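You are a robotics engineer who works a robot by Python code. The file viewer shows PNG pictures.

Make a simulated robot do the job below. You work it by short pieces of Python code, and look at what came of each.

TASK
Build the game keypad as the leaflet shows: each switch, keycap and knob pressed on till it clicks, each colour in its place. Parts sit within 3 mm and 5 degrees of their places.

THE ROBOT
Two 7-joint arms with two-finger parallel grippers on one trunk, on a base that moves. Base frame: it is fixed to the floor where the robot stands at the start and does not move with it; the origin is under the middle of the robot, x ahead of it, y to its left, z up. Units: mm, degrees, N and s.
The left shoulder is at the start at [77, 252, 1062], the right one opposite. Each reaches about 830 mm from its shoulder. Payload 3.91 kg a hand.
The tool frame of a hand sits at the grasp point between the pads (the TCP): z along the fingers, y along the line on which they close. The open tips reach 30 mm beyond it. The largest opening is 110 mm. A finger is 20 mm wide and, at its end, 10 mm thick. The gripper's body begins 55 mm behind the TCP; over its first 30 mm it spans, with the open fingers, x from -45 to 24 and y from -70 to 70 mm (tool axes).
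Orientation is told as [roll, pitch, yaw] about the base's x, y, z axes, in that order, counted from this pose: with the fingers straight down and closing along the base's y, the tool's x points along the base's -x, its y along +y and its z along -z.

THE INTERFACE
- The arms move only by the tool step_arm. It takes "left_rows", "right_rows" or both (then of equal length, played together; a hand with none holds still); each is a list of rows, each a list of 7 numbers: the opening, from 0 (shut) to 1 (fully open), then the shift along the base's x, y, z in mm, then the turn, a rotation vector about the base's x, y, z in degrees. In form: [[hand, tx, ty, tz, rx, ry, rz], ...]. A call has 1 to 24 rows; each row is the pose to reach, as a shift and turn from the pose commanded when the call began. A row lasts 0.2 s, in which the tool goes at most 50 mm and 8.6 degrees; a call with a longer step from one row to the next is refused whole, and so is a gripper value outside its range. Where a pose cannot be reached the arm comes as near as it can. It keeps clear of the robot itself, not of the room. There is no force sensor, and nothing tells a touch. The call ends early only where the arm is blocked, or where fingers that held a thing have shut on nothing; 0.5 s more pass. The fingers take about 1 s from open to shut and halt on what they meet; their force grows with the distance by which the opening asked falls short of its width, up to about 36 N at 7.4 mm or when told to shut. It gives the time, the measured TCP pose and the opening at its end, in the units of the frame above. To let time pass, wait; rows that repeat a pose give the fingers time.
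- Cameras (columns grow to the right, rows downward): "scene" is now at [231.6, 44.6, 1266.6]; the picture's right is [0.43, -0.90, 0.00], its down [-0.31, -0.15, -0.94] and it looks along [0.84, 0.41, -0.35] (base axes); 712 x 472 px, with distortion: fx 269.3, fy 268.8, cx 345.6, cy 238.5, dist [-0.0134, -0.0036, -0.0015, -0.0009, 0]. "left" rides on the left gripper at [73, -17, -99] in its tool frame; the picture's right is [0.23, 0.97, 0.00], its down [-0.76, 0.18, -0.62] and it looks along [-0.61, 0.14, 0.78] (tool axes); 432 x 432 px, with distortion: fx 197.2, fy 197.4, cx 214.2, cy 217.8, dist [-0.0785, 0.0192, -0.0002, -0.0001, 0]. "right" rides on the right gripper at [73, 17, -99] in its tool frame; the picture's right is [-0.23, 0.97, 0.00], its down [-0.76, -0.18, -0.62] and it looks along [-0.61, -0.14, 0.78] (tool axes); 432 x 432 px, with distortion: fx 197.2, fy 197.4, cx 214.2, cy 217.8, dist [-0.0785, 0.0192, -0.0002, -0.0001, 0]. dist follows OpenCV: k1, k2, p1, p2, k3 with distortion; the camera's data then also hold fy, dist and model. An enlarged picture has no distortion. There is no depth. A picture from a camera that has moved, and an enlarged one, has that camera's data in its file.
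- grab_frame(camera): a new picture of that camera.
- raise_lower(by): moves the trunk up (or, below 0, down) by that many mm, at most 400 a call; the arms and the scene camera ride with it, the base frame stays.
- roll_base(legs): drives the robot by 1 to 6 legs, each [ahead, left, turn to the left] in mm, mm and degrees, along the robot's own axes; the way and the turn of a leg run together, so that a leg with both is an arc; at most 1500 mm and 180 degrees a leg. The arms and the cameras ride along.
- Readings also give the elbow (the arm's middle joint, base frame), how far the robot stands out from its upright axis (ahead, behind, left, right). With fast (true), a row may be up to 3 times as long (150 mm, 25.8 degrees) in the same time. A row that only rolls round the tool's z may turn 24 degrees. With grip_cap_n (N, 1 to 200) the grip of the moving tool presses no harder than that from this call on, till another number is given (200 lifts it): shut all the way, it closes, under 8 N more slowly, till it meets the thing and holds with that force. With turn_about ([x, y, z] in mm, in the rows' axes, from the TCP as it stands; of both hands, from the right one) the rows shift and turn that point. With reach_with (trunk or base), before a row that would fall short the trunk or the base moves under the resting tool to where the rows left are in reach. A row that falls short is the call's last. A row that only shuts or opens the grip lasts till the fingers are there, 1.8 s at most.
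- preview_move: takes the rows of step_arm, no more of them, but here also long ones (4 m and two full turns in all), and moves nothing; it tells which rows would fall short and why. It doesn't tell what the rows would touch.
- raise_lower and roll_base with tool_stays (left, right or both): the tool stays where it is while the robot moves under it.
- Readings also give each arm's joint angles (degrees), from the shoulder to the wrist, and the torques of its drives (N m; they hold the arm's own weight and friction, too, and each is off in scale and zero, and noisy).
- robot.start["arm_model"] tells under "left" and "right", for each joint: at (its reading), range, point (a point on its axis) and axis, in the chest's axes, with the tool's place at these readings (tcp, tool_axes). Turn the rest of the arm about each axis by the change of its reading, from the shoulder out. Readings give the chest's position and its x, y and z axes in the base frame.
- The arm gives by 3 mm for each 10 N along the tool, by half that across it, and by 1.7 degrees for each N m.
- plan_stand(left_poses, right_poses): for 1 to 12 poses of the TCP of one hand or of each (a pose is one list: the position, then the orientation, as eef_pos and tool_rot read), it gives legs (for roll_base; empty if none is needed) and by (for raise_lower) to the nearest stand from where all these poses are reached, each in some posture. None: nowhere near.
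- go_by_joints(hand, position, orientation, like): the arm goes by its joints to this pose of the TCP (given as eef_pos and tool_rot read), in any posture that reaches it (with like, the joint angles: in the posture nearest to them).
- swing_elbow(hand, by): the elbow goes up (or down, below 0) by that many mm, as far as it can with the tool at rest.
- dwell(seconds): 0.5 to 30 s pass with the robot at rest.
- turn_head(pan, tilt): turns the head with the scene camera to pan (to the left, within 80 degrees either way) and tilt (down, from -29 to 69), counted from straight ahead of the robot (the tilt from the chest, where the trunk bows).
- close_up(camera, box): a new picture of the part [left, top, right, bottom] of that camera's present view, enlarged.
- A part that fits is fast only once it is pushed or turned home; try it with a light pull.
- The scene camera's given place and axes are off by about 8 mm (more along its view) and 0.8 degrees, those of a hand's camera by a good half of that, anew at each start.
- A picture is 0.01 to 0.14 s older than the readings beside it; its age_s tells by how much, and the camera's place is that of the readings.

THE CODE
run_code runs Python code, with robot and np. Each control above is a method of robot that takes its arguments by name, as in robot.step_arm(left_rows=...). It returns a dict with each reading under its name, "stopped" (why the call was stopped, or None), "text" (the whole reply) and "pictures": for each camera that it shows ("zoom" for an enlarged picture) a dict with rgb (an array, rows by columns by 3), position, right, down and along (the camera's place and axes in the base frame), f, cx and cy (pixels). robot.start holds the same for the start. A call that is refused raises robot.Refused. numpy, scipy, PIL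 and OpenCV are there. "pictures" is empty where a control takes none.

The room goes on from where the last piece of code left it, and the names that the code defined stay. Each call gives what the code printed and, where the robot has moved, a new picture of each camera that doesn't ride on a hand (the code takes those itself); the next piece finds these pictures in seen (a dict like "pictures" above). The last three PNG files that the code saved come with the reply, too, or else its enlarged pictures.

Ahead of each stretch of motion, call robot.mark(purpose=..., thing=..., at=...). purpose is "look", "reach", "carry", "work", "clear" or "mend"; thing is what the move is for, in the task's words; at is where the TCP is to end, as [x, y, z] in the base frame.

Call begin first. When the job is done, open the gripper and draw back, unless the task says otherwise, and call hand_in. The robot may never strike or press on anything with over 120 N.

Request:
begin()

```text
The code runs in /workdir/runs/start0.
t: 0.0
left_eef_pos: [466.8, 209.5, 1145.6]
left_tool_rot: [0.0, 0.0, 0.1]
left_width: 109.9
left_joint angles: [149.5, 39.4, -79.0, 94.7, -64.5, 115.2, -116.8]
left_joint torques: [14.85, -1.37, 6.95, -0.94, 0.14, 0.09, -0.01]
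left_elbow: [318.0, 443.6, 1194.0]
right_eef_pos: [330.4, -159.3, 1146.6]
right_tool_rot: [0.0, -0.1, 0.0]
right_width: 109.9
right_joint angles: [146.1, 36.7, -61.7, 117.3, 130.1, -115.2, 95.0]
right_joint torques: [13.31, -1.61, 3.85, -2.74, 0.08, -0.2, 0.03]
right_elbow: [329.5, -429.6, 1188.6]
trunk travel left (down, up): [-324.0, 190.0]
robot x, y, heading: [-0.8, -3.0, 0.2]
stands out: [516.0, 312.0, 513.0, 504.0]
chest position: [59.5, -0.3, 1072.9]
chest axes: [[0.8454, 0.0, -0.5341], [0.0, 1.0, 0.0], [0.5341, 0.0, 0.8454]]
head pan, tilt: [25.7, 20.4]
at 0 s; pictures: scene
```

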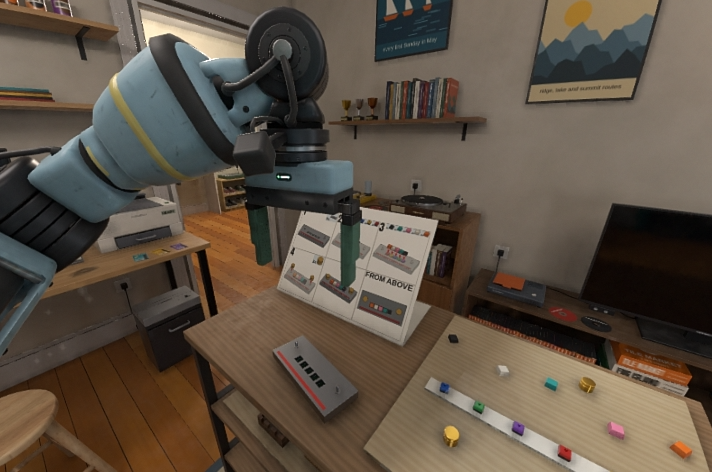

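```python
print(robot.start.keys())
from PIL import Image
def sv(p,name):
    Image.fromarray(p['rgb']).save(name)
r=robot.close_up(camera='scene',box=[270,195,450,355]); print(r['text']); z=r['pictures']['zoom']; print(z['rgb'].shape, {k:v for k,v in z.items() if k!='rgb'}); sv(z,'a.png')
r=robot.grab_frame(camera='left'); sv(r['pictures']['left'],'b.png')
r=robot.grab_frame(camera='right'); sv(r['pictures']['right'],'c.png')
print(robot.start['arm_model'])
```

```text
dict_keys(['stopped', 'text', 't', 'left_eef_pos', 'left_tool_rot', 'left_width', 'left_joint angles', 'left_joint torques', 'left_elbow', 'right_eef_pos', 'right_tool_rot', 'right_width', 'right_joint angles', 'right_joint torques', 'right_elbow', 'trunk travel left (down, up)', 'robot x, y, heading', 'stands out', 'chest position', 'chest axes', 'head pan, tilt', 'pictures', 'arm_model'])
2.94 times; it has an f, cx and cy of its own
(475, 712, 3) {'position': array([ 231.6,   44.6, 1266.6]), 'right': array([ 0.4335, -0.9011,  0.    ]), 'down': array([-0.3145, -0.1513, -0.9371]), 'along': array([ 0.8445,  0.4063, -0.349 ]), 'f': 792.2, 'cx': 312.8, 'cy': 128.2, 'age_s': 0.035}
{'left': {'at': [149.55, 39.42, -78.96, 94.69, -64.48, 115.16, -116.75], 'range': [[-66.0, 170.0], [-23.0, 147.0], [-147.0, 147.0], [2.0, 144.0], [-164.0, 164.0], [-115.0, 115.0], [-172.0, 172.0]], 'point': [[20.0, 182.0, 0.0], [20.0, 252.0, 0.0], [59.1, 315.4, 66.5], [154.8, 440.6, 240.7], [178.5, 378.3, 318.9], [203.2, 209.6, 439.6], [232.6, 209.6, 393.1]], 'axis': [[0.0, -1.0, 0.0], [-0.8621, 0.0, 0.5068], [-0.3915, -0.635, -0.6659], [0.9077, -0.1479, -0.3926], [-0.1183, 0.8076, -0.5778], [0.7543, 0.4515, 0.4766], [-0.5342, 0.0001, 0.8454]], 'slides': [False, False, False, False, False, False, False], 'tcp': [304.7, 209.6, 279.0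], 'tool_axes': [[-0.8454, -0.0015, -0.5342], [-0.0012, 1.0, -0.0008], [0.5342, -0.0001, -0.8454]]}, 'right': {'at': [146.08, 36.67, -61.75, 117.28, 130.15, -115.16, 95.0], 'range': [[-66.0, 170.0], [-23.0, 147.0], [-147.0, 147.0], [2.0, 144.0], [-164.0, 164.0], [-115.0, 115.0], [-172.0, 172.0]], 'point': [[20.0, -182.0, 0.0], [20.0, -252.0, 0.0], [64.7, -311.6, 66.4], [166.0, -429.6, 242.5], [147.7, -347.1, 301.1], [86.4, -158.8, 367.5], [115.8, -158.8, 321.0]], 'axis': [[0.0, -1.0, 0.0], [0.8298, 0.0, -0.5581], [0.4476, -0.5972, 0.6656], [-0.8887, -0.3797, 0.257], [-0.2933, 0.9017, 0.3177], [0.8423, 0.0866, 0.532], [0.534, 0.0001, -0.8455]], 'slides': [False, False, False, False, False, False, False], 'tcp': [187.9, -158.8, 206.8], 'tool_axes': [[-0.8455, 0.0005, -0.534], [0.0004, 1.0, 0.0003], [0.534, 0.0001, -0.8455]]}}
at 0 s; pictures: a.png, b.png, c.png
```

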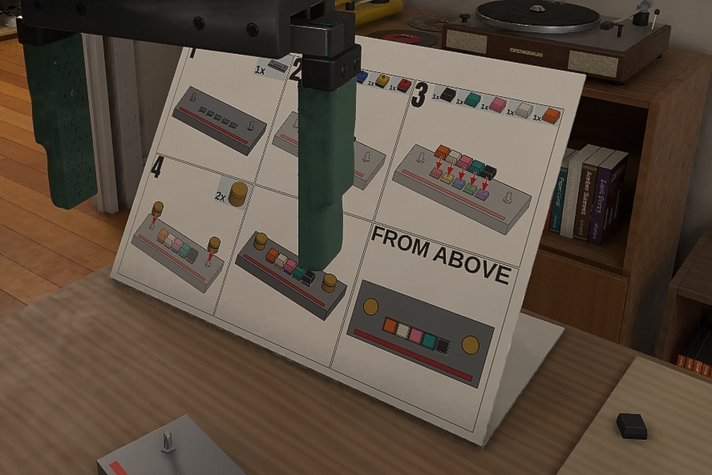

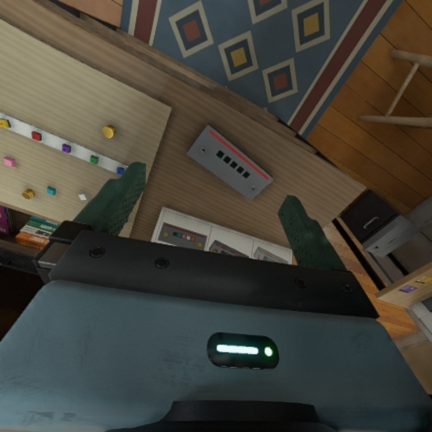

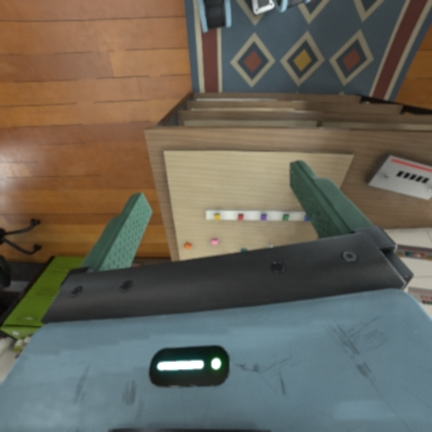

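```python
def cu(cam,box,name=None):
    r=robot.close_up(camera=cam,box=box); z=r['pictures']['zoom']
    if name: sv(z,name)
    return z
S0=robot.start['pictures']['scene']
z1=cu('scene',[325,205,440,281],'a.png')
z2=cu('scene',[325,265,440,341],'b.png')
z3=cu('scene',[255,330,385,425],'c.png')
print(S0.keys()); print({k:v for k,v in S0.items() if k!='rgb'})
L0=robot.grab_frame(camera='left')['pictures']['left'];R0=robot.grab_frame(camera='right')['pictures']['right']
print({k:v for k,v in L0.items() if k!='rgb'})
```

```text
dict_keys(['position', 'right', 'down', 'along', 'f', 'cx', 'cy', 'fy', 'dist', 'model', 'age_s', 'rgb'])
{'position': array([ 231.6,   44.6, 1266.6]), 'right': array([ 0.4335, -0.9011,  0.    ]), 'down': array([-0.3145, -0.1513, -0.9371]), 'along': array([ 0.8445,  0.4063, -0.349 ]), 'f': 269.3, 'cx': 345.6, 'cy': 238.5, 'fy': 268.8, 'dist': array([-0.0134, -0.0036, -0.0015, -0.0009,  0.    ]), 'model': 'radial', 'age_s': 0.035}
{'position': array([ 392.4,  193.3, 1245. ]), 'right': array([-2.283e-01,  9.736e-01, -5.000e-04]), 'down': array([0.7617, 0.1789, 0.6228]), 'along': array([ 0.6064,  0.1418, -0.7824]), 'f': 197.2, 'cx': 214.2, 'cy': 217.8, 'fy': 197.4, 'dist': array([-0.0785,  0.0192, -0.0002, -0.0001,  0.    ]), 'model': 'radial', 'age_s': 0.019}
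at 0 s; pictures: a.png, b.png, c.png
```

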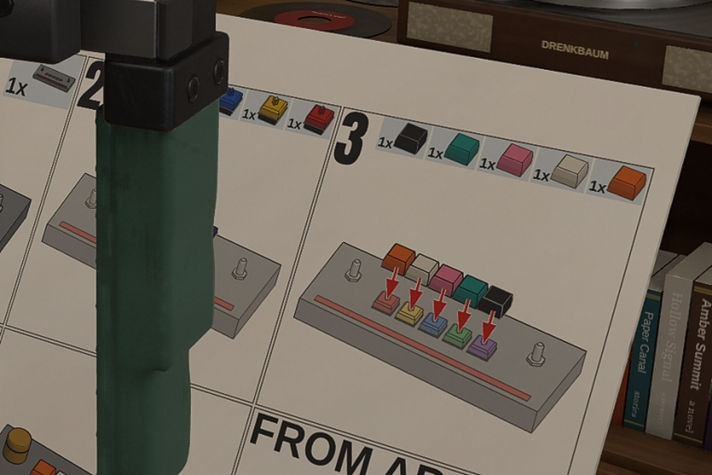

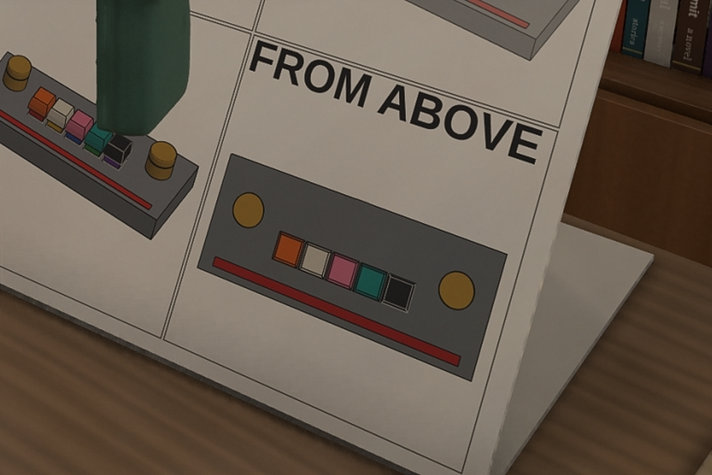

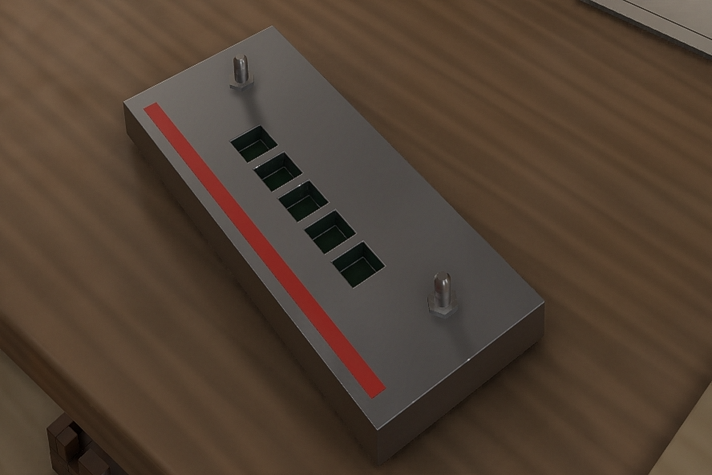

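```python
Z0={}
Z0['base']=z3
Z0['sw']=cu('scene',[420,365,590,472],'a.png')
Z0['caps']=cu('scene',[435,320,615,420],'b.png')
Z0['caps2']=cu('scene',[590,395,712,472])
robot.mark(purpose='look',thing='keypad parts',at=list(robot.start['right_eef_pos']))
r=robot.turn_head(pan=0,tilt=45); print(r['text'])
```

```text
t: 1.0
left_eef_pos: [466.8, 209.5, 1145.6]
left_tool_rot: [0.0, 0.0, 0.1]
left_width: 109.9
left_joint angles: [149.5, 39.4, -79.0, 94.7, -64.5, 115.2, -116.8]
left_joint torques: [14.47, -1.55, 6.82, -1.5, 0.12, 0.14, -0.02]
left_elbow: [318.0, 443.6, 1194.0]
right_eef_pos: [330.4, -159.3, 1146.6]
right_tool_rot: [0.0, -0.1, 0.0]
right_width: 109.9
right_joint angles: [146.1, 36.7, -61.7, 117.3, 130.1, -115.2, 95.0]
right_joint torques: [13.23, -1.63, 3.8, -2.75, 0.09, -0.2, 0.02]
right_elbow: [329.5, -429.6, 1188.6]
trunk travel left (down, up): [-324.0, 190.0]
robot x, y, heading: [-0.8, -3.0, 0.2]
stands out: [516.0, 312.0, 513.0, 504.0]
chest position: [59.5, -0.3, 1072.9]
chest axes: [[0.8454, 0.0, -0.5341], [0.0, 1.0, 0.0], [0.5341, 0.0, 0.8454]]
head pan, tilt: [25.7, 20.4]
cut short: leg 1
at 1 s; pictures: scene, a.png, b.png
```

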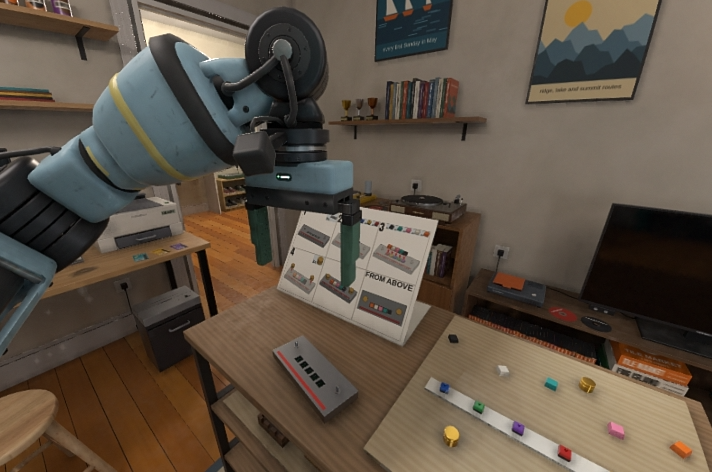

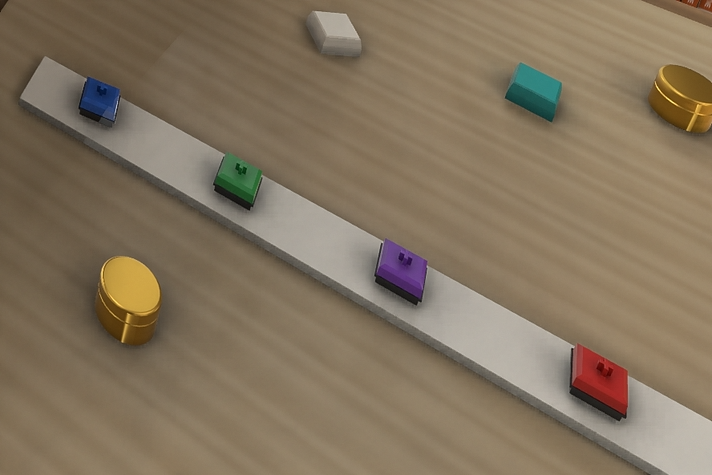

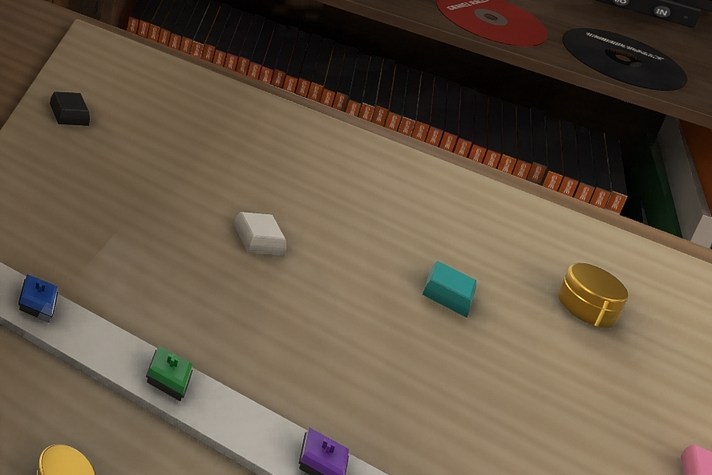

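```python
print({k:v for k,v in r.items() if k not in('text','pictures')})
print(robot.turn_head.__doc__)
```

```text
{'stopped': None, 't': 1.0, 'left_eef_pos': [466.8, 209.5, 1145.6], 'left_tool_rot': [0.0, 0.0, 0.1], 'left_width': 109.9, 'left_joint angles': [149.5, 39.4, -79.0, 94.7, -64.5, 115.2, -116.8], 'left_joint torques': [14.47, -1.55, 6.82, -1.5, 0.12, 0.14, -0.02], 'left_elbow': [318.0, 443.6, 1194.0], 'right_eef_pos': [330.4, -159.3, 1146.6], 'right_tool_rot': [0.0, -0.1, 0.0], 'right_width': 109.9, 'right_joint angles': [146.1, 36.7, -61.7, 117.3, 130.1, -115.2, 95.0], 'right_joint torques': [13.23, -1.63, 3.8, -2.75, 0.09, -0.2, 0.02], 'right_elbow': [329.5, -429.6, 1188.6], 'trunk travel left (down, up)': [-324.0, 190.0], 'robot x, y, heading': [-0.8, -3.0, 0.2], 'stands out': [516.0, 312.0, 513.0, 504.0], 'chest position': [59.5, -0.3, 1072.9], 'chest axes': [[0.8454, 0.0, -0.5341], [0.0, 1.0, 0.0], [0.5341, 0.0, 0.8454]], 'head pan, tilt': [25.7, 20.4], 'cut short': 'leg 1'}
None
at 1 s; pictures: none, as the robot has not moved
```

```python
import cv2
def ray(p,u,v):
    if 'dist' in p and p.get('dist') is not None:
        K=np.array([[p['f'],0,p['cx']],[0,p.get('fy',p['f']),p['cy']],[0,0,1]])
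        x,y=cv2.undistortPoints(np.array([[[u,v]]],float),K,np.array(p['dist'],float))[0,0]
    else:
        x=(u-p['cx'])/p['f']; y=(v-p['cy'])/p['f']
    d=np.array(p['right'])*x+np.array(p['down'])*y+np.array(p['along'])
    return np.array(p['position'],float),d/np.linalg.norm(d)
def onz(p,u,v,z):
    o,d=ray(p,u,v); return o+d*(z-o[2])/d[2]
def tri(obs):
    A=np.zeros((3,3));b=np.zeros(3)
    rs=[ray(*o) for o in obs]
    for o,d in rs:
        M=np.eye(3)-np.outer(d,d);A+=M;b+=M@o
    X=np.linalg.solve(A,b)
    return X,[round(float(np.linalg.norm(np.cross(X-o,d))),1) for o,d in rs]
def proj(p,X):
    X=np.atleast_2d(np.array(X,float))-p['position']
    c=np.stack([X@p['right'],X@p['down'],X@p['along']],1)
    if 'dist' in p and p.get('dist') is not None:
        K=np.array([[p['f'],0,p['cx']],[0,p.get('fy',p['f']),p['cy']],[0,0,1]])
        return cv2.projectPoints(c,np.zeros(3),np.zeros(3),K,np.array(p['dist'],float))[0][:,0]
    return np.stack([c[:,0]/c[:,2]*p['f']+p['cx'],c[:,1]/c[:,2]*p['f']+p['cy']],1)
np.set_printoptions(precision=2,suppress=True)
Z0['Lbase']=cu('left',[180,110,280,210],'a.png')
Z0['Lparts']=cu('left',[0,90,140,230],'b.png')
Z0['Rparts']=cu('right',[170,130,330,290],'c.png')
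for k in ['Lbase','Lparts','Rparts']: print(Z0[k]['rgb'].shape,Z0[k]['f'])
```

```text
(432, 432, 3) 825.2
(432, 432, 3) 540.5
(432, 432, 3) 512.8
at 1 s; pictures: a.png, b.png, c.png
```

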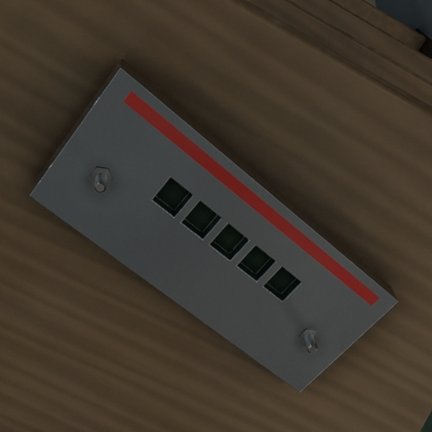

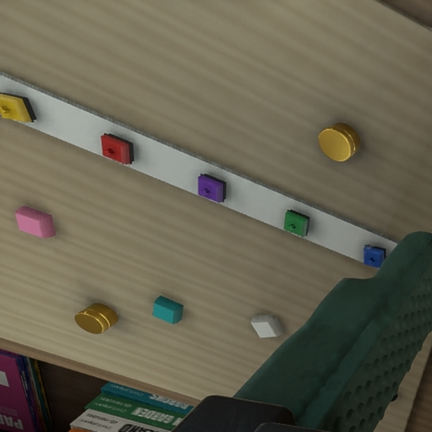

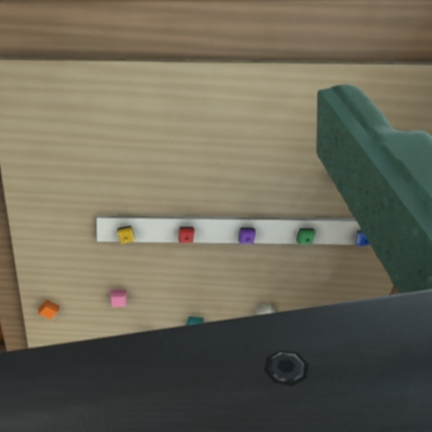

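```python
Z=Z0
for n,o in dict(
 red=[(Z['sw'],604,366),(Z['Lparts'],111,150),(Z['Rparts'],186,236)],
 purple=[(Z['sw'],405,257),(Z['Lparts'],206,189),(Z['Rparts'],247,237)],
 green=[(Z['sw'],241,167),(Z['Lparts'],293,225),(Z['Rparts'],307,238)],
 blue=[(Z['sw'],101,90),(Z['Lparts'],371,258)],
 knob1=[(Z['sw'],131,285),(Z['Lparts'],336,144)],
 knob2=[(Z['caps'],597,285),(Z['Lparts'],93,321)],
 teal=[(Z['caps'],453,281),(Z['Lparts'],165,311)],
 white=[(Z['caps'],260,226),(Z['Lparts'],263,328)],
 c1=[(Z['base'],123,101),(Z['Lbase'],398,301)],
 c2=[(Z['base'],273,26),(Z['Lbase'],301,391)],
 c3=[(Z['base'],545,301),(Z['Lbase'],30,194)],
 c4=[(Z['base'],379,430),(Z['Lbase'],120,67)],
 ).items():
    print(n,*tri(o))
Z0['Rbase']=cu('right',[360,140,432,212],'c.png')
```

```text
red [ 583.19 -140.72  846.41] [10.3, 4.1, 6.8]
purple [596.59 -81.79 847.76] [9.8, 4.1, 6.4]
green [610.4  -24.14 848.35] [8.9, 3.9, 5.7]
blue [608.19  39.56 872.76] [1.7, 1.7]
knob1 [532.62  20.39 867.42] [1.9, 1.9]
knob2 [ 720.65 -187.15  868.95] [2.7, 2.7]
teal [ 700.61 -131.06  864.28] [2.7, 2.7]
white [695.8  -53.21 867.5 ] [1.4, 1.4]
c1 [553.11 361.94 866.57] [0.8, 0.8]
c2 [615.74 331.71 867.64] [0.0, 0.0]
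c3 [543.64 171.33 863.5 ] [1.0, 1.0]
c4 [480.51 201.14 861.16] [0.7, 0.7]
at 1 s; pictures: c.png
```

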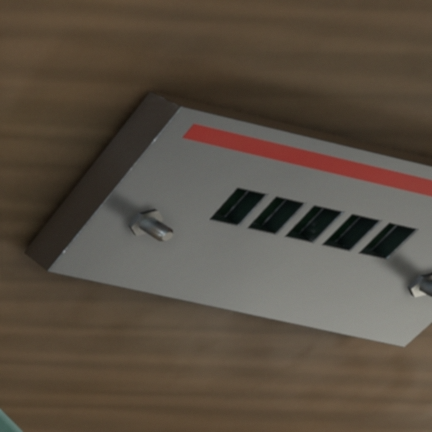

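```python
zt=845
for n,(p,u,v,z) in dict(tabFL=(S0,184,333,zt),tabBL=(S0,277,289,zt),tabFR=(R0,145,129,zt),tabF=(R0,400,130,zt),tabF_L=(L0,200,72,zt),tabFL_L=(L0,367,189,zt),
   stoolleg=(L0,393,53,0),stoolleg2=(L0,362,119,0),stoolseat=(S0,55,405,450),stoolseat2=(S0,55,405,650),wheel=(R0,215,28,50),tableleg=(R0,193,94,0),
   orange=(S0,681,447,860),pink=(S0,617,428,860),black=(S0,453,337,860),orangeR=(Z['Rparts'],48,310,860),yellowR=(Z['Rparts'],125,235,860)).items():
    print(n,onz(p,u,v,z))
poses=[[590,-200,885,0,0,80],[608,40,885,0,0,80],[532,20,885,0,0,66],[720,-187,885,0,0,66],[660,-290,885,0,0,66],[730,55,885,0,0,66],[580,325,890,0,0,66],[520,205,890,0,0,66],[580,325,980,0,0,66],[720,-187,960,0,0,66]]
print(robot.plan_stand(right_poses=poses)['text'])
posesL=[p[:5]+[p[5]-180] for p in poses]
print(robot.plan_stand(left_poses=posesL)['text'])
a=cu('scene',[280,255,365,311],'a.png')
b=cu('scene',[370,240,430,280],'b.png')
c=cu('right',[170,0,330,160],'c.png')
```

```text
tabFL [522.92 599.41 845.  ]
tabBL [772.96 532.11 845.  ]
tabFR [ 319.24 -293.22  845.  ]
tabF [430.15 204.51 845.  ]
tabF_L [404.37 171.51 845.  ]
tabFL_L [531.38 605.33 845.  ]
stoolleg [ 107.39 1060.42    0.  ]
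stoolleg2 [ 416.7  1110.47    0.  ]
stoolseat [ 368.95 1171.32  450.  ]
stoolseat2 [335.31 895.36 650.  ]
wheel [ 109.61 -101.     50.  ]
tableleg [ 347.91 -280.03    0.  ]
orange [ 650.35 -285.66  860.  ]
pink [ 650.39 -209.5   860.  ]
black [759.63  37.94 860.  ]
orangeR [ 633.63 -306.01  860.  ]
yellowR [ 551.86 -202.28  860.  ]
legs: [[75.0, 150.0, 0.0], [0.0, 0.0, 30.0]]
by: 0.0
legs: [[0.0, -75.0, 0.0], [0.0, 0.0, -60.0]]
by: 0.0
at 1 s; pictures: scene, a.png, b.png, c.png
```

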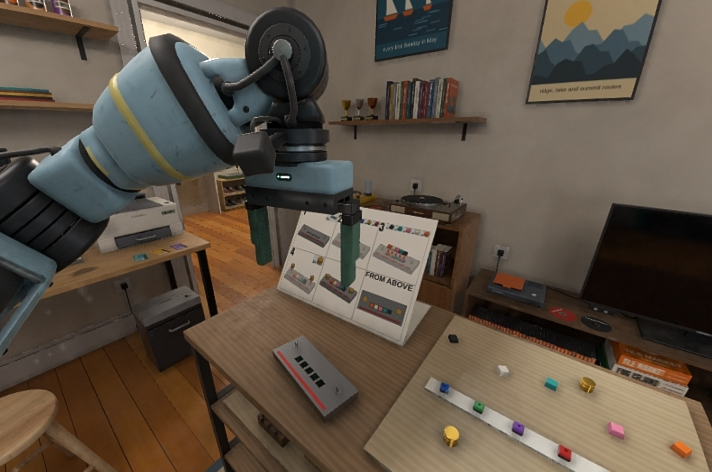

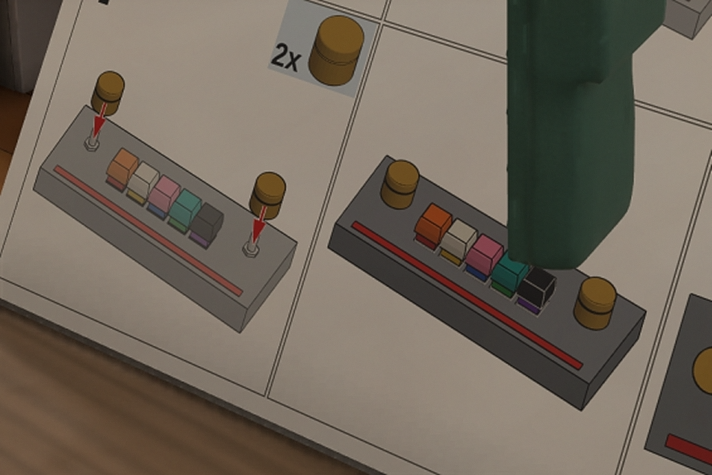

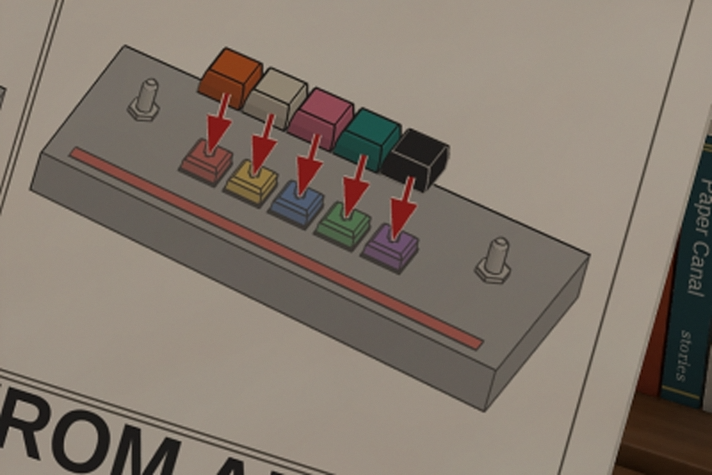

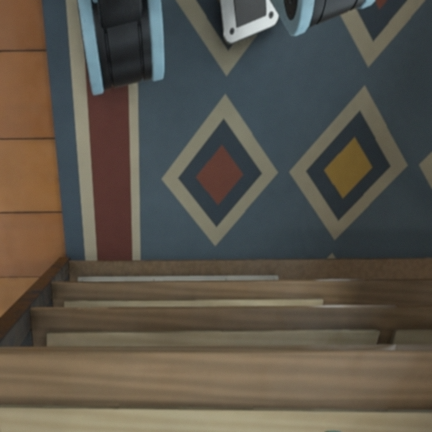

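```python
robot.mark(purpose='reach',thing='red switch',at=[587,-135,885])
r=robot.roll_base(legs=[[101,124,10]]); print(r['text'])
```

```text
t: 3.1
left_eef_pos: [512.5, 415.9, 1144.9]
left_tool_rot: [-0.1, 0.1, 9.9]
left_width: 109.9
left_joint angles: [149.6, 39.4, -79.0, 94.7, -64.5, 115.2, -116.8]
left_joint torques: [14.82, -1.48, 6.75, -1.25, 0.15, 0.06, -0.07]
left_elbow: [326.6, 619.2, 1193.0]
right_eef_pos: [440.8, 30.5, 1147.5]
right_tool_rot: [0.0, 0.0, 9.9]
right_width: 109.9
right_joint angles: [146.1, 36.7, -61.7, 117.3, 130.1, -115.2, 95.0]
right_joint torques: [13.02, -1.76, 3.77, -2.83, 0.09, -0.23, 0.02]
right_elbow: [486.0, -234.9, 1190.7]
trunk travel left (down, up): [-324.0, 190.0]
robot x, y, heading: [86.4, 128.7, 9.9]
stands out: [517.0, 311.0, 514.0, 504.0]
chest position: [146.6, 141.2, 1072.0]
chest axes: [[0.8327, 0.1455, -0.5343], [-0.1723, 0.985, -0.0003], [0.5263, 0.0923, 0.8453]]
head pan, tilt: [25.7, 20.4]
at 3 s; pictures: scene
```

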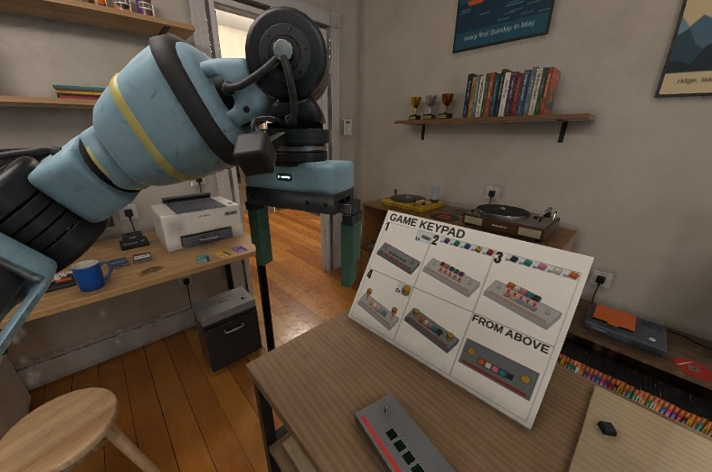

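```python
last=r
S1=seen['scene']
a=cu('scene',[400,228,510,302],'a.png')
L1=robot.grab_frame(camera='left')['pictures']['left'];R1=robot.grab_frame(camera='right')['pictures']['right']
Image.fromarray(np.hstack([L1['rgb'],R1['rgb']])).save('b.png')
a=cu('scene',[440,310,580,410],'c.png')
```

```text
at 3 s; pictures: a.png, b.png, c.png
```

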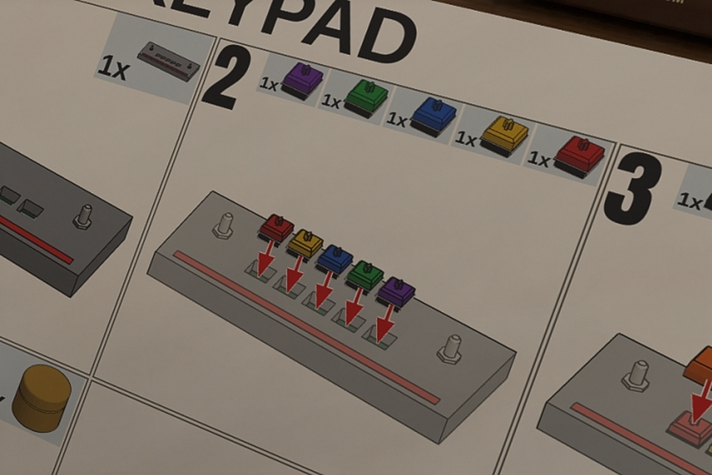

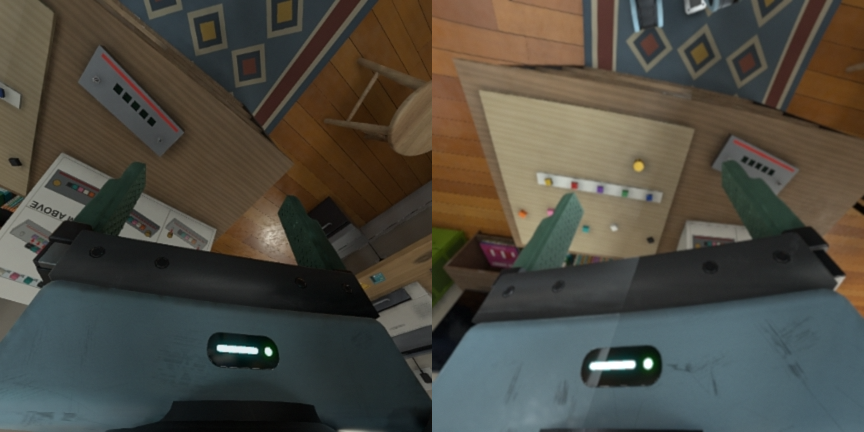

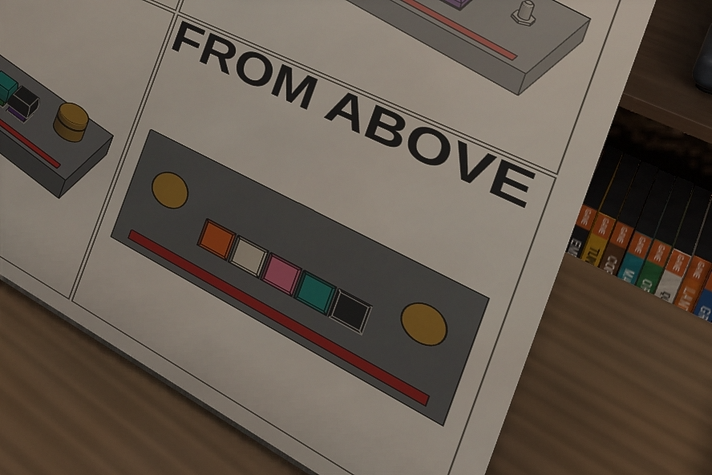

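```python
from scipy.spatial.transform import Rotation as Rot
import time
R_HOME=np.diag([-1.,1,-1])
def toolR(rpy): return Rot.from_euler('xyz',rpy,degrees=True).as_matrix()@R_HOME
def mosaic(cam,box,tile=108,f=None):
    l,t,rr,b=box
    tw=tile; th=tile if cam!='scene' else tile*472/712
    nx=max(1,int(np.ceil((rr-l-tw)/(tw*0.8)))+1); ny=max(1,int(np.ceil((b-t-th)/(th*0.8)))+1)
    tiles=[]
    for y in np.linspace(t,b-th,ny):
        for x in np.linspace(l,rr-tw,nx):
            tiles.append(cu(cam,[int(x),int(y),int(x+tw),int(y+th)]))
    f=f or max(q['f'] for q in tiles)
    x0=min(-q['cx']/q['f'] for q in tiles);x1=max((q['rgb'].shape[1]-q['cx'])/q['f'] for q in tiles)
    y0=min(-q['cy']/q['f'] for q in tiles);y1=max((q['rgb'].shape[0]-q['cy'])/q['f'] for q in tiles)
    W=int((x1-x0)*f);H=int((y1-y0)*f);cx=-x0*f;cy=-y0*f
    acc=np.zeros((H,W,3),np.float32);ws=np.zeros((H,W),np.float32)
    for q in tiles:
        s=f/q['f'];M=np.array([[s,0,cx-s*q['cx']],[0,s,cy-s*q['cy']]])
        h,w=q['rgb'].shape[:2]
        wt=np.outer(np.minimum(np.arange(h),np.arange(h)[::-1]),np.minimum(np.arange(w),np.arange(w)[::-1])).astype(np.float32)
        wt=cv2.warpAffine(wt,M,(W,H))
        acc+=cv2.warpAffine(q['rgb'].astype(np.float32),M,(W,H),flags=cv2.INTER_CUBIC,borderMode=cv2.BORDER_REPLICATE)*wt[...,None];ws+=wt
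    p={k:tiles[0][k] for k in('position','right','down','along')}
    p.update(f=f,cx=cx,cy=cy,rgb=np.clip(acc/np.maximum(ws,1e-6)[...,None],0,255).astype(np.uint8))
    p['tcp']=np.array(last['right_eef_pos']);p['rpy']=np.array(last['right_tool_rot']);p['cam']=cam
    return p
t0=time.time()
M={}
M['R1']=mosaic('right',[60,100,400,260],tile=80)
M['L1']=mosaic('left',[60,30,200,170],tile=72)
print(time.time()-t0,M['R1']['rgb'].shape,M['L1']['rgb'].shape)
sv(M['R1'],'a.png');sv(M['L1'],'b.png')
```

```text
12.624503135681152 (944, 1957, 3) (877, 877, 3)
at 3 s; pictures: a.png, b.png
```

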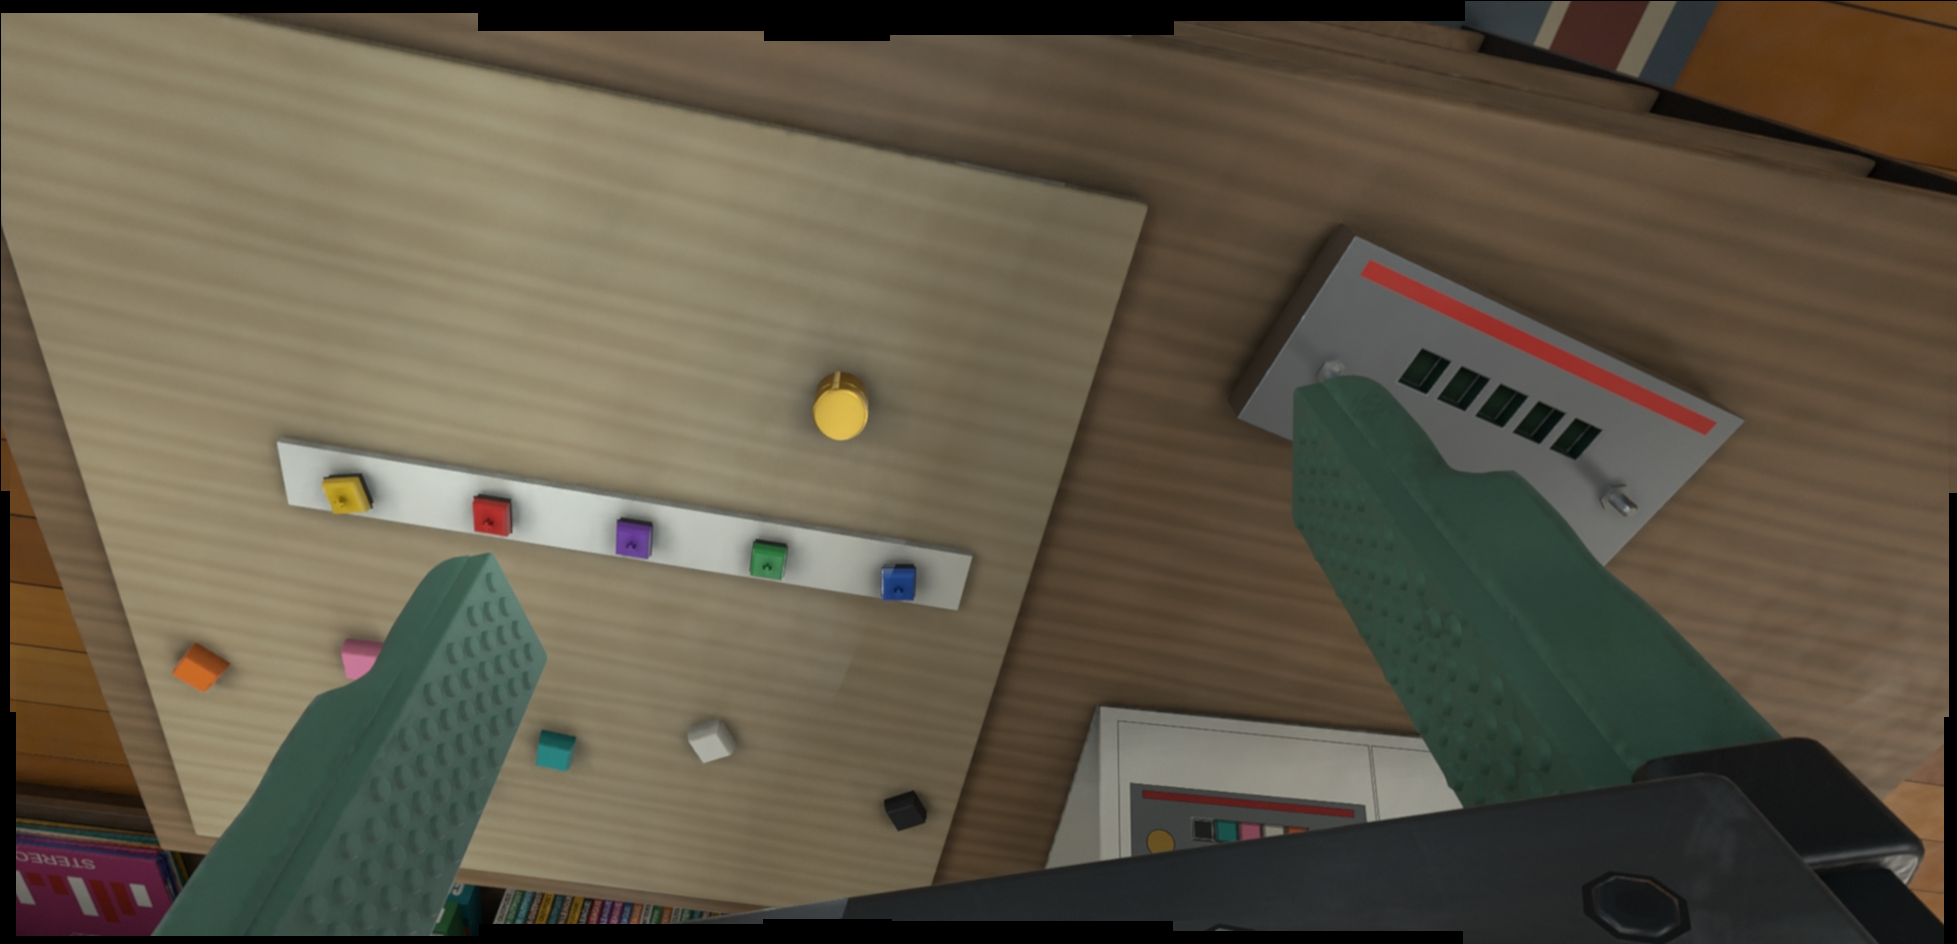

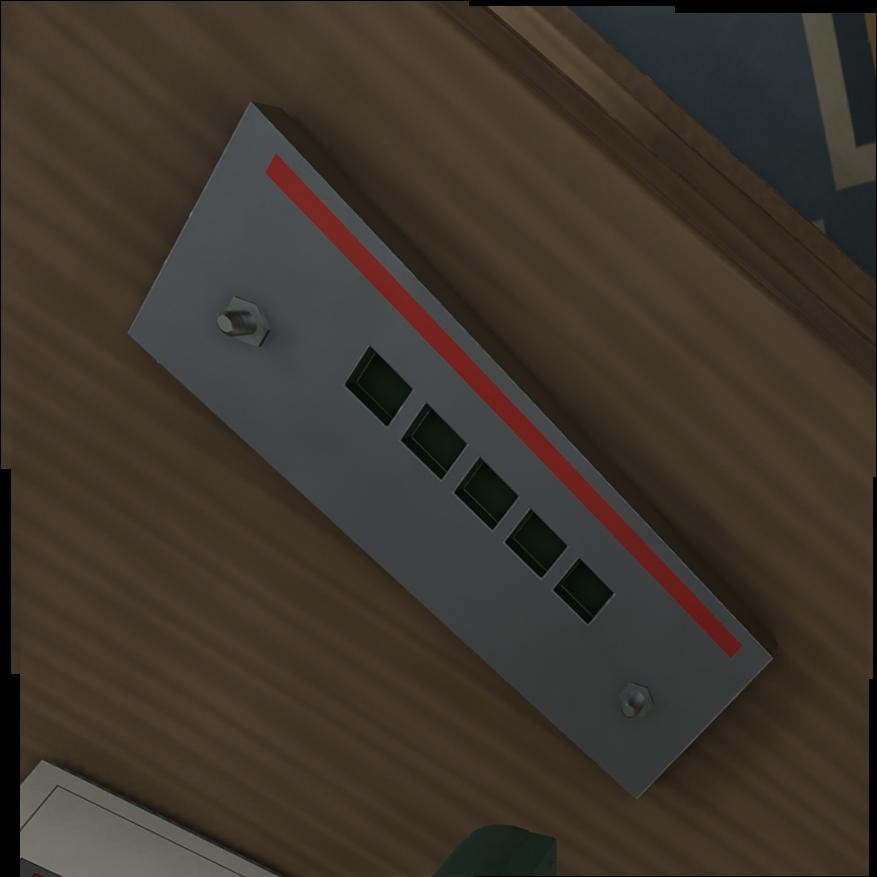

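```python
cmd=dict(p=np.array(last['right_eef_pos'],float),R=toolR(last['right_tool_rot']),w=110.)
LOG=[]
def rows_for(pts,Rt,w,n=None,vmax=42.,wfrac=1.0,ease=True):
    P=np.vstack([cmd['p']]+[np.array(q,float) for q in pts])
    if len(P)>2:   # round the corners
        for _ in range(4):
            Q=[P[0]]
            for i in range(len(P)-1):
                if i>0: Q.append(.75*P[i]+.25*P[i+1])
                if i<len(P)-2: Q.append(.25*P[i]+.75*P[i+1])
            Q.append(P[-1]);P=np.array(Q)
    s=np.r_[0,np.cumsum(np.linalg.norm(np.diff(P,axis=0),axis=1))];Ltot=s[-1]
    rv=Rot.from_matrix(Rt@cmd['R'].T).as_rotvec(degrees=True)
    if n is None: n=int(min(24,max(2,np.ceil(1.57*Ltot/vmax),np.ceil(1.57*np.linalg.norm(rv)/8.),np.ceil(np.sqrt(Ltot)/2.))))
    rows=[]
    for i in range(1,n+1):
        u=(1-np.cos(np.pi*i/n))/2 if ease else i/n
        q=np.array([np.interp(u*Ltot,s,P[:,k]) for k in range(3)]) if Ltot>1e-9 else P[-1]
        ww=cmd['w']+(w-cmd['w'])*min(1,i/(n*wfrac))
        rows.append([float(np.clip(ww/110.,0,1))]+list(map(float,q-cmd['p']))+list(map(float,rv*u)))
    return rows
def show(r):
    print('t',r['t'],'pos',r['right_eef_pos'],'rot',r['right_tool_rot'],'w',r['right_width'],'| cmd',cmd['p'],'| stop',r['stopped'],r.get('cut short'))
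    print('   q',r['right_joint angles'],'tq',r['right_joint torques'],'chest',r['chest position'])
    ex={k:v for k,v in r.items() if k not in robot.start and k!='cut short'}
    if ex: print('   extra',ex)
def move(pts,yaw=None,w=None,rp=(0,0),preview=False,cap=None,**kw):
    global last
    pts=np.atleast_2d(np.array(pts,float))
    Rt=cmd['R'] if yaw is None else toolR([rp[0],rp[1],yaw])
    w=cmd['w'] if w is None else w
    rows=rows_for(pts,Rt,w,**kw)
    if preview: return robot.preview_move(right_rows=rows)['text']
    k={} if cap is None else dict(grip_cap_n=cap)
    r=robot.step_arm(right_rows=rows,**k)
    cmd.update(p=pts[-1].copy(),R=Rt,w=w);last=r;LOG.append((dict(cmd),{k:v for k,v in r.items() if k!='pictures'}));show(r)
    return r
for z in (850,860,870): print(z,onz(M['R1'],488,521,z),onz(Z['Rparts'],186,236,z))
print(tri([(M['R1'],488,521),(Z['Rparts'],186,236)]))
print(move([[572,-135,965]],yaw=76,w=44,preview=True))
```

```text
850 [ 576.17 -144.95  850.  ] [ 574.53 -145.77  850.  ]
860 [ 570.79 -140.4   860.  ] [ 566.42 -145.64  860.  ]
870 [ 565.4  -135.84  870.  ] [ 558.32 -145.51  870.  ]
(array([ 577.32, -145.99,  847.12]), [0.4, 0.4])
every row is in reach
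at 3 s; pictures: scene
```

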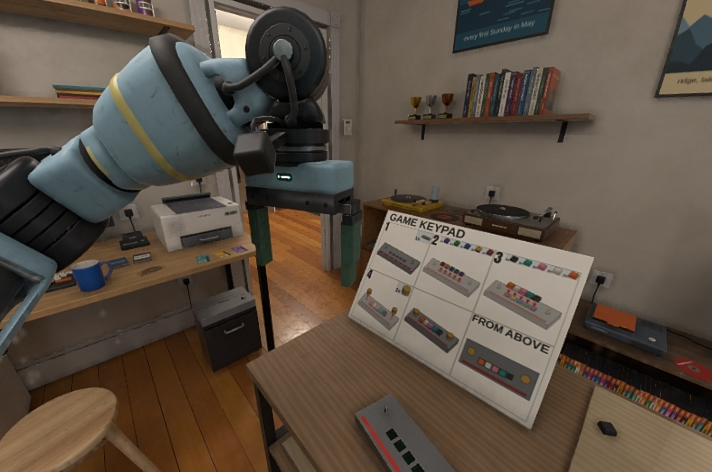

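```python
robot.mark(purpose='reach',thing='red switch',at=[577,-145,872])
move([[574,-142,965]],yaw=76,w=44)
M['R2']=mosaic('right',[60,30,400,260],tile=108)
sv(M['R2'],'a.png');print(M['R2']['rgb'].shape)
```

```text
t 6.0 pos [572.9, -142.3, 964.3] rot [-0.2, 0.0, 76.0] w 44.0 | cmd [ 574. -142.  965.] | stop None None
   q [126.6, 70.9, -78.3, 118.7, 98.9, -103.2, -17.3] tq [12.75, -1.93, 5.73, 0.28, 0.0, -0.3, 0.0] chest [146.6, 140.4, 1071.7]
   extra {"right joints allow a turn about the tool's z of": [190.0, -150.0]}
(987, 1455, 3)
at 6 s; pictures: scene, a.png
```

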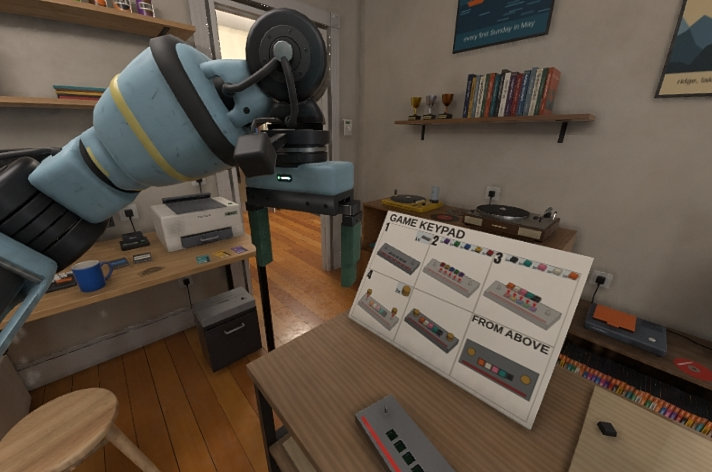

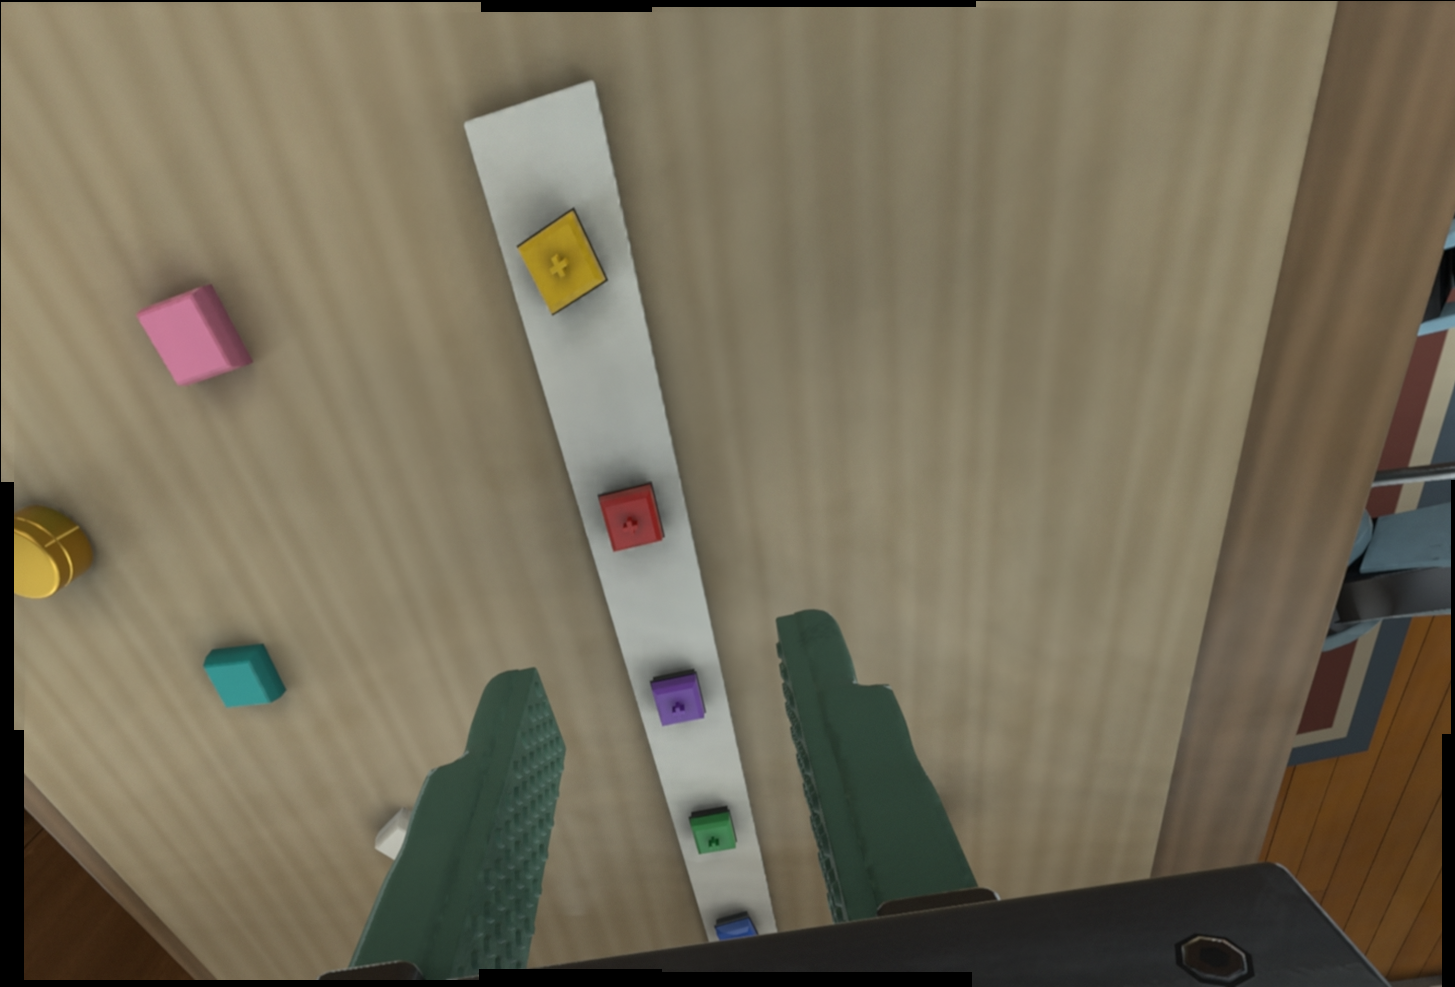

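```python
robot.mark(purpose='look',thing='keypad and parts',at=list(map(float,cmd['p'])))
r=robot.turn_head(pan=-10,tilt=48); last=r; show(r); print(r['head pan, tilt'])
```

```text
t 7.4 pos [572.0, -141.5, 964.5] rot [-0.2, 0.0, 76.0] w 44.0 | cmd [ 574. -142.  965.] | stop None None
   q [126.6, 70.8, -78.3, 118.8, 98.9, -103.2, -17.0] tq [12.34, -1.49, 5.92, 0.09, 0.07, -0.23, 0.03] chest [146.6, 140.3, 1071.7]
[-10.0, 48.0]
at 7 s; pictures: scene
```

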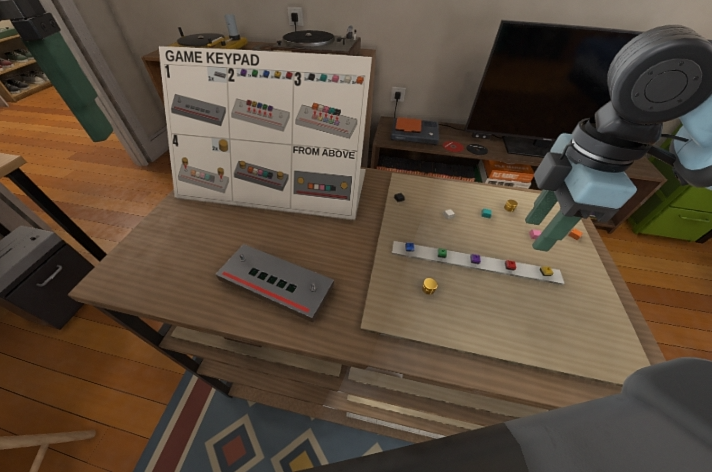

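```python
M['S2']=mosaic('scene',[200,160,620,330],tile=118)
print(M['S2']['rgb'].shape,M['S2']['f'],M['S2']['position'])
def crop(p,c,h,scale=3,name=None,grid=0,pts=None,polys=None,gain=1.,hy=None):
    hy=hy or h
    x0,y0=int(round(c[0]-h)),int(round(c[1]-hy))
    Mx=np.array([[scale,0,-x0*scale],[0,scale,-y0*scale]],float)
    im=cv2.warpAffine(p['rgb'],Mx,(int(2*h*scale),int(2*hy*scale)),flags=cv2.INTER_CUBIC)
    if gain!=1: im=(255*(im/255.)**(1/gain)).astype(np.uint8)
    if grid:
        for x in range((x0//grid+1)*grid,x0+2*h,grid):
            X=int((x-x0)*scale);cv2.line(im,(X,0),(X,8),(255,255,0),1);cv2.putText(im,str(x),(X-14,20),0,.38,(255,255,0),1)
            for y in range((y0//grid+1)*grid,y0+2*hy,grid): cv2.circle(im,(X,int((y-y0)*scale)),1,(255,255,0),-1)
        for y in range((y0//grid+1)*grid,y0+2*hy,grid):
            Y=int((y-y0)*scale);cv2.line(im,(0,Y),(8,Y),(255,255,0),1);cv2.putText(im,str(y),(10,Y+4),0,.38,(255,255,0),1)
    if pts is not None:
        for u,v in pts: cv2.drawMarker(im,(int(round((u-x0)*scale)),int(round((v-y0)*scale))),(0,255,255),cv2.MARKER_CROSS,7,1)
    for pl in polys or []:
        q=np.round((np.array(pl)-[x0,y0])*scale*16).astype(np.int32)
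        cv2.polylines(im,[q],len(q)>2,(0,255,255),1,cv2.LINE_AA,4)
    if name: Image.fromarray(im).save(name)
    return im
def save(ims,name):
    h=max(i.shape[0] for i in ims)
    Image.fromarray(np.hstack([np.pad(i,((0,h-i.shape[0]),(0,0),(0,0))) for i in ims])).save(name)
im=M['S2']['rgb']
Image.fromarray(im[:,:1100]).save('a.png');Image.fromarray(im[:,1100:]).save('b.png')
M['R2z']=mosaic('right',[160,40,260,220],tile=72); sv(M['R2z'],'c.png')
```

```text
(1062, 2583, 3) 1623.6 [ 310.4  153.7 1221.4]
at 7 s; pictures: a.png, b.png, c.png
```

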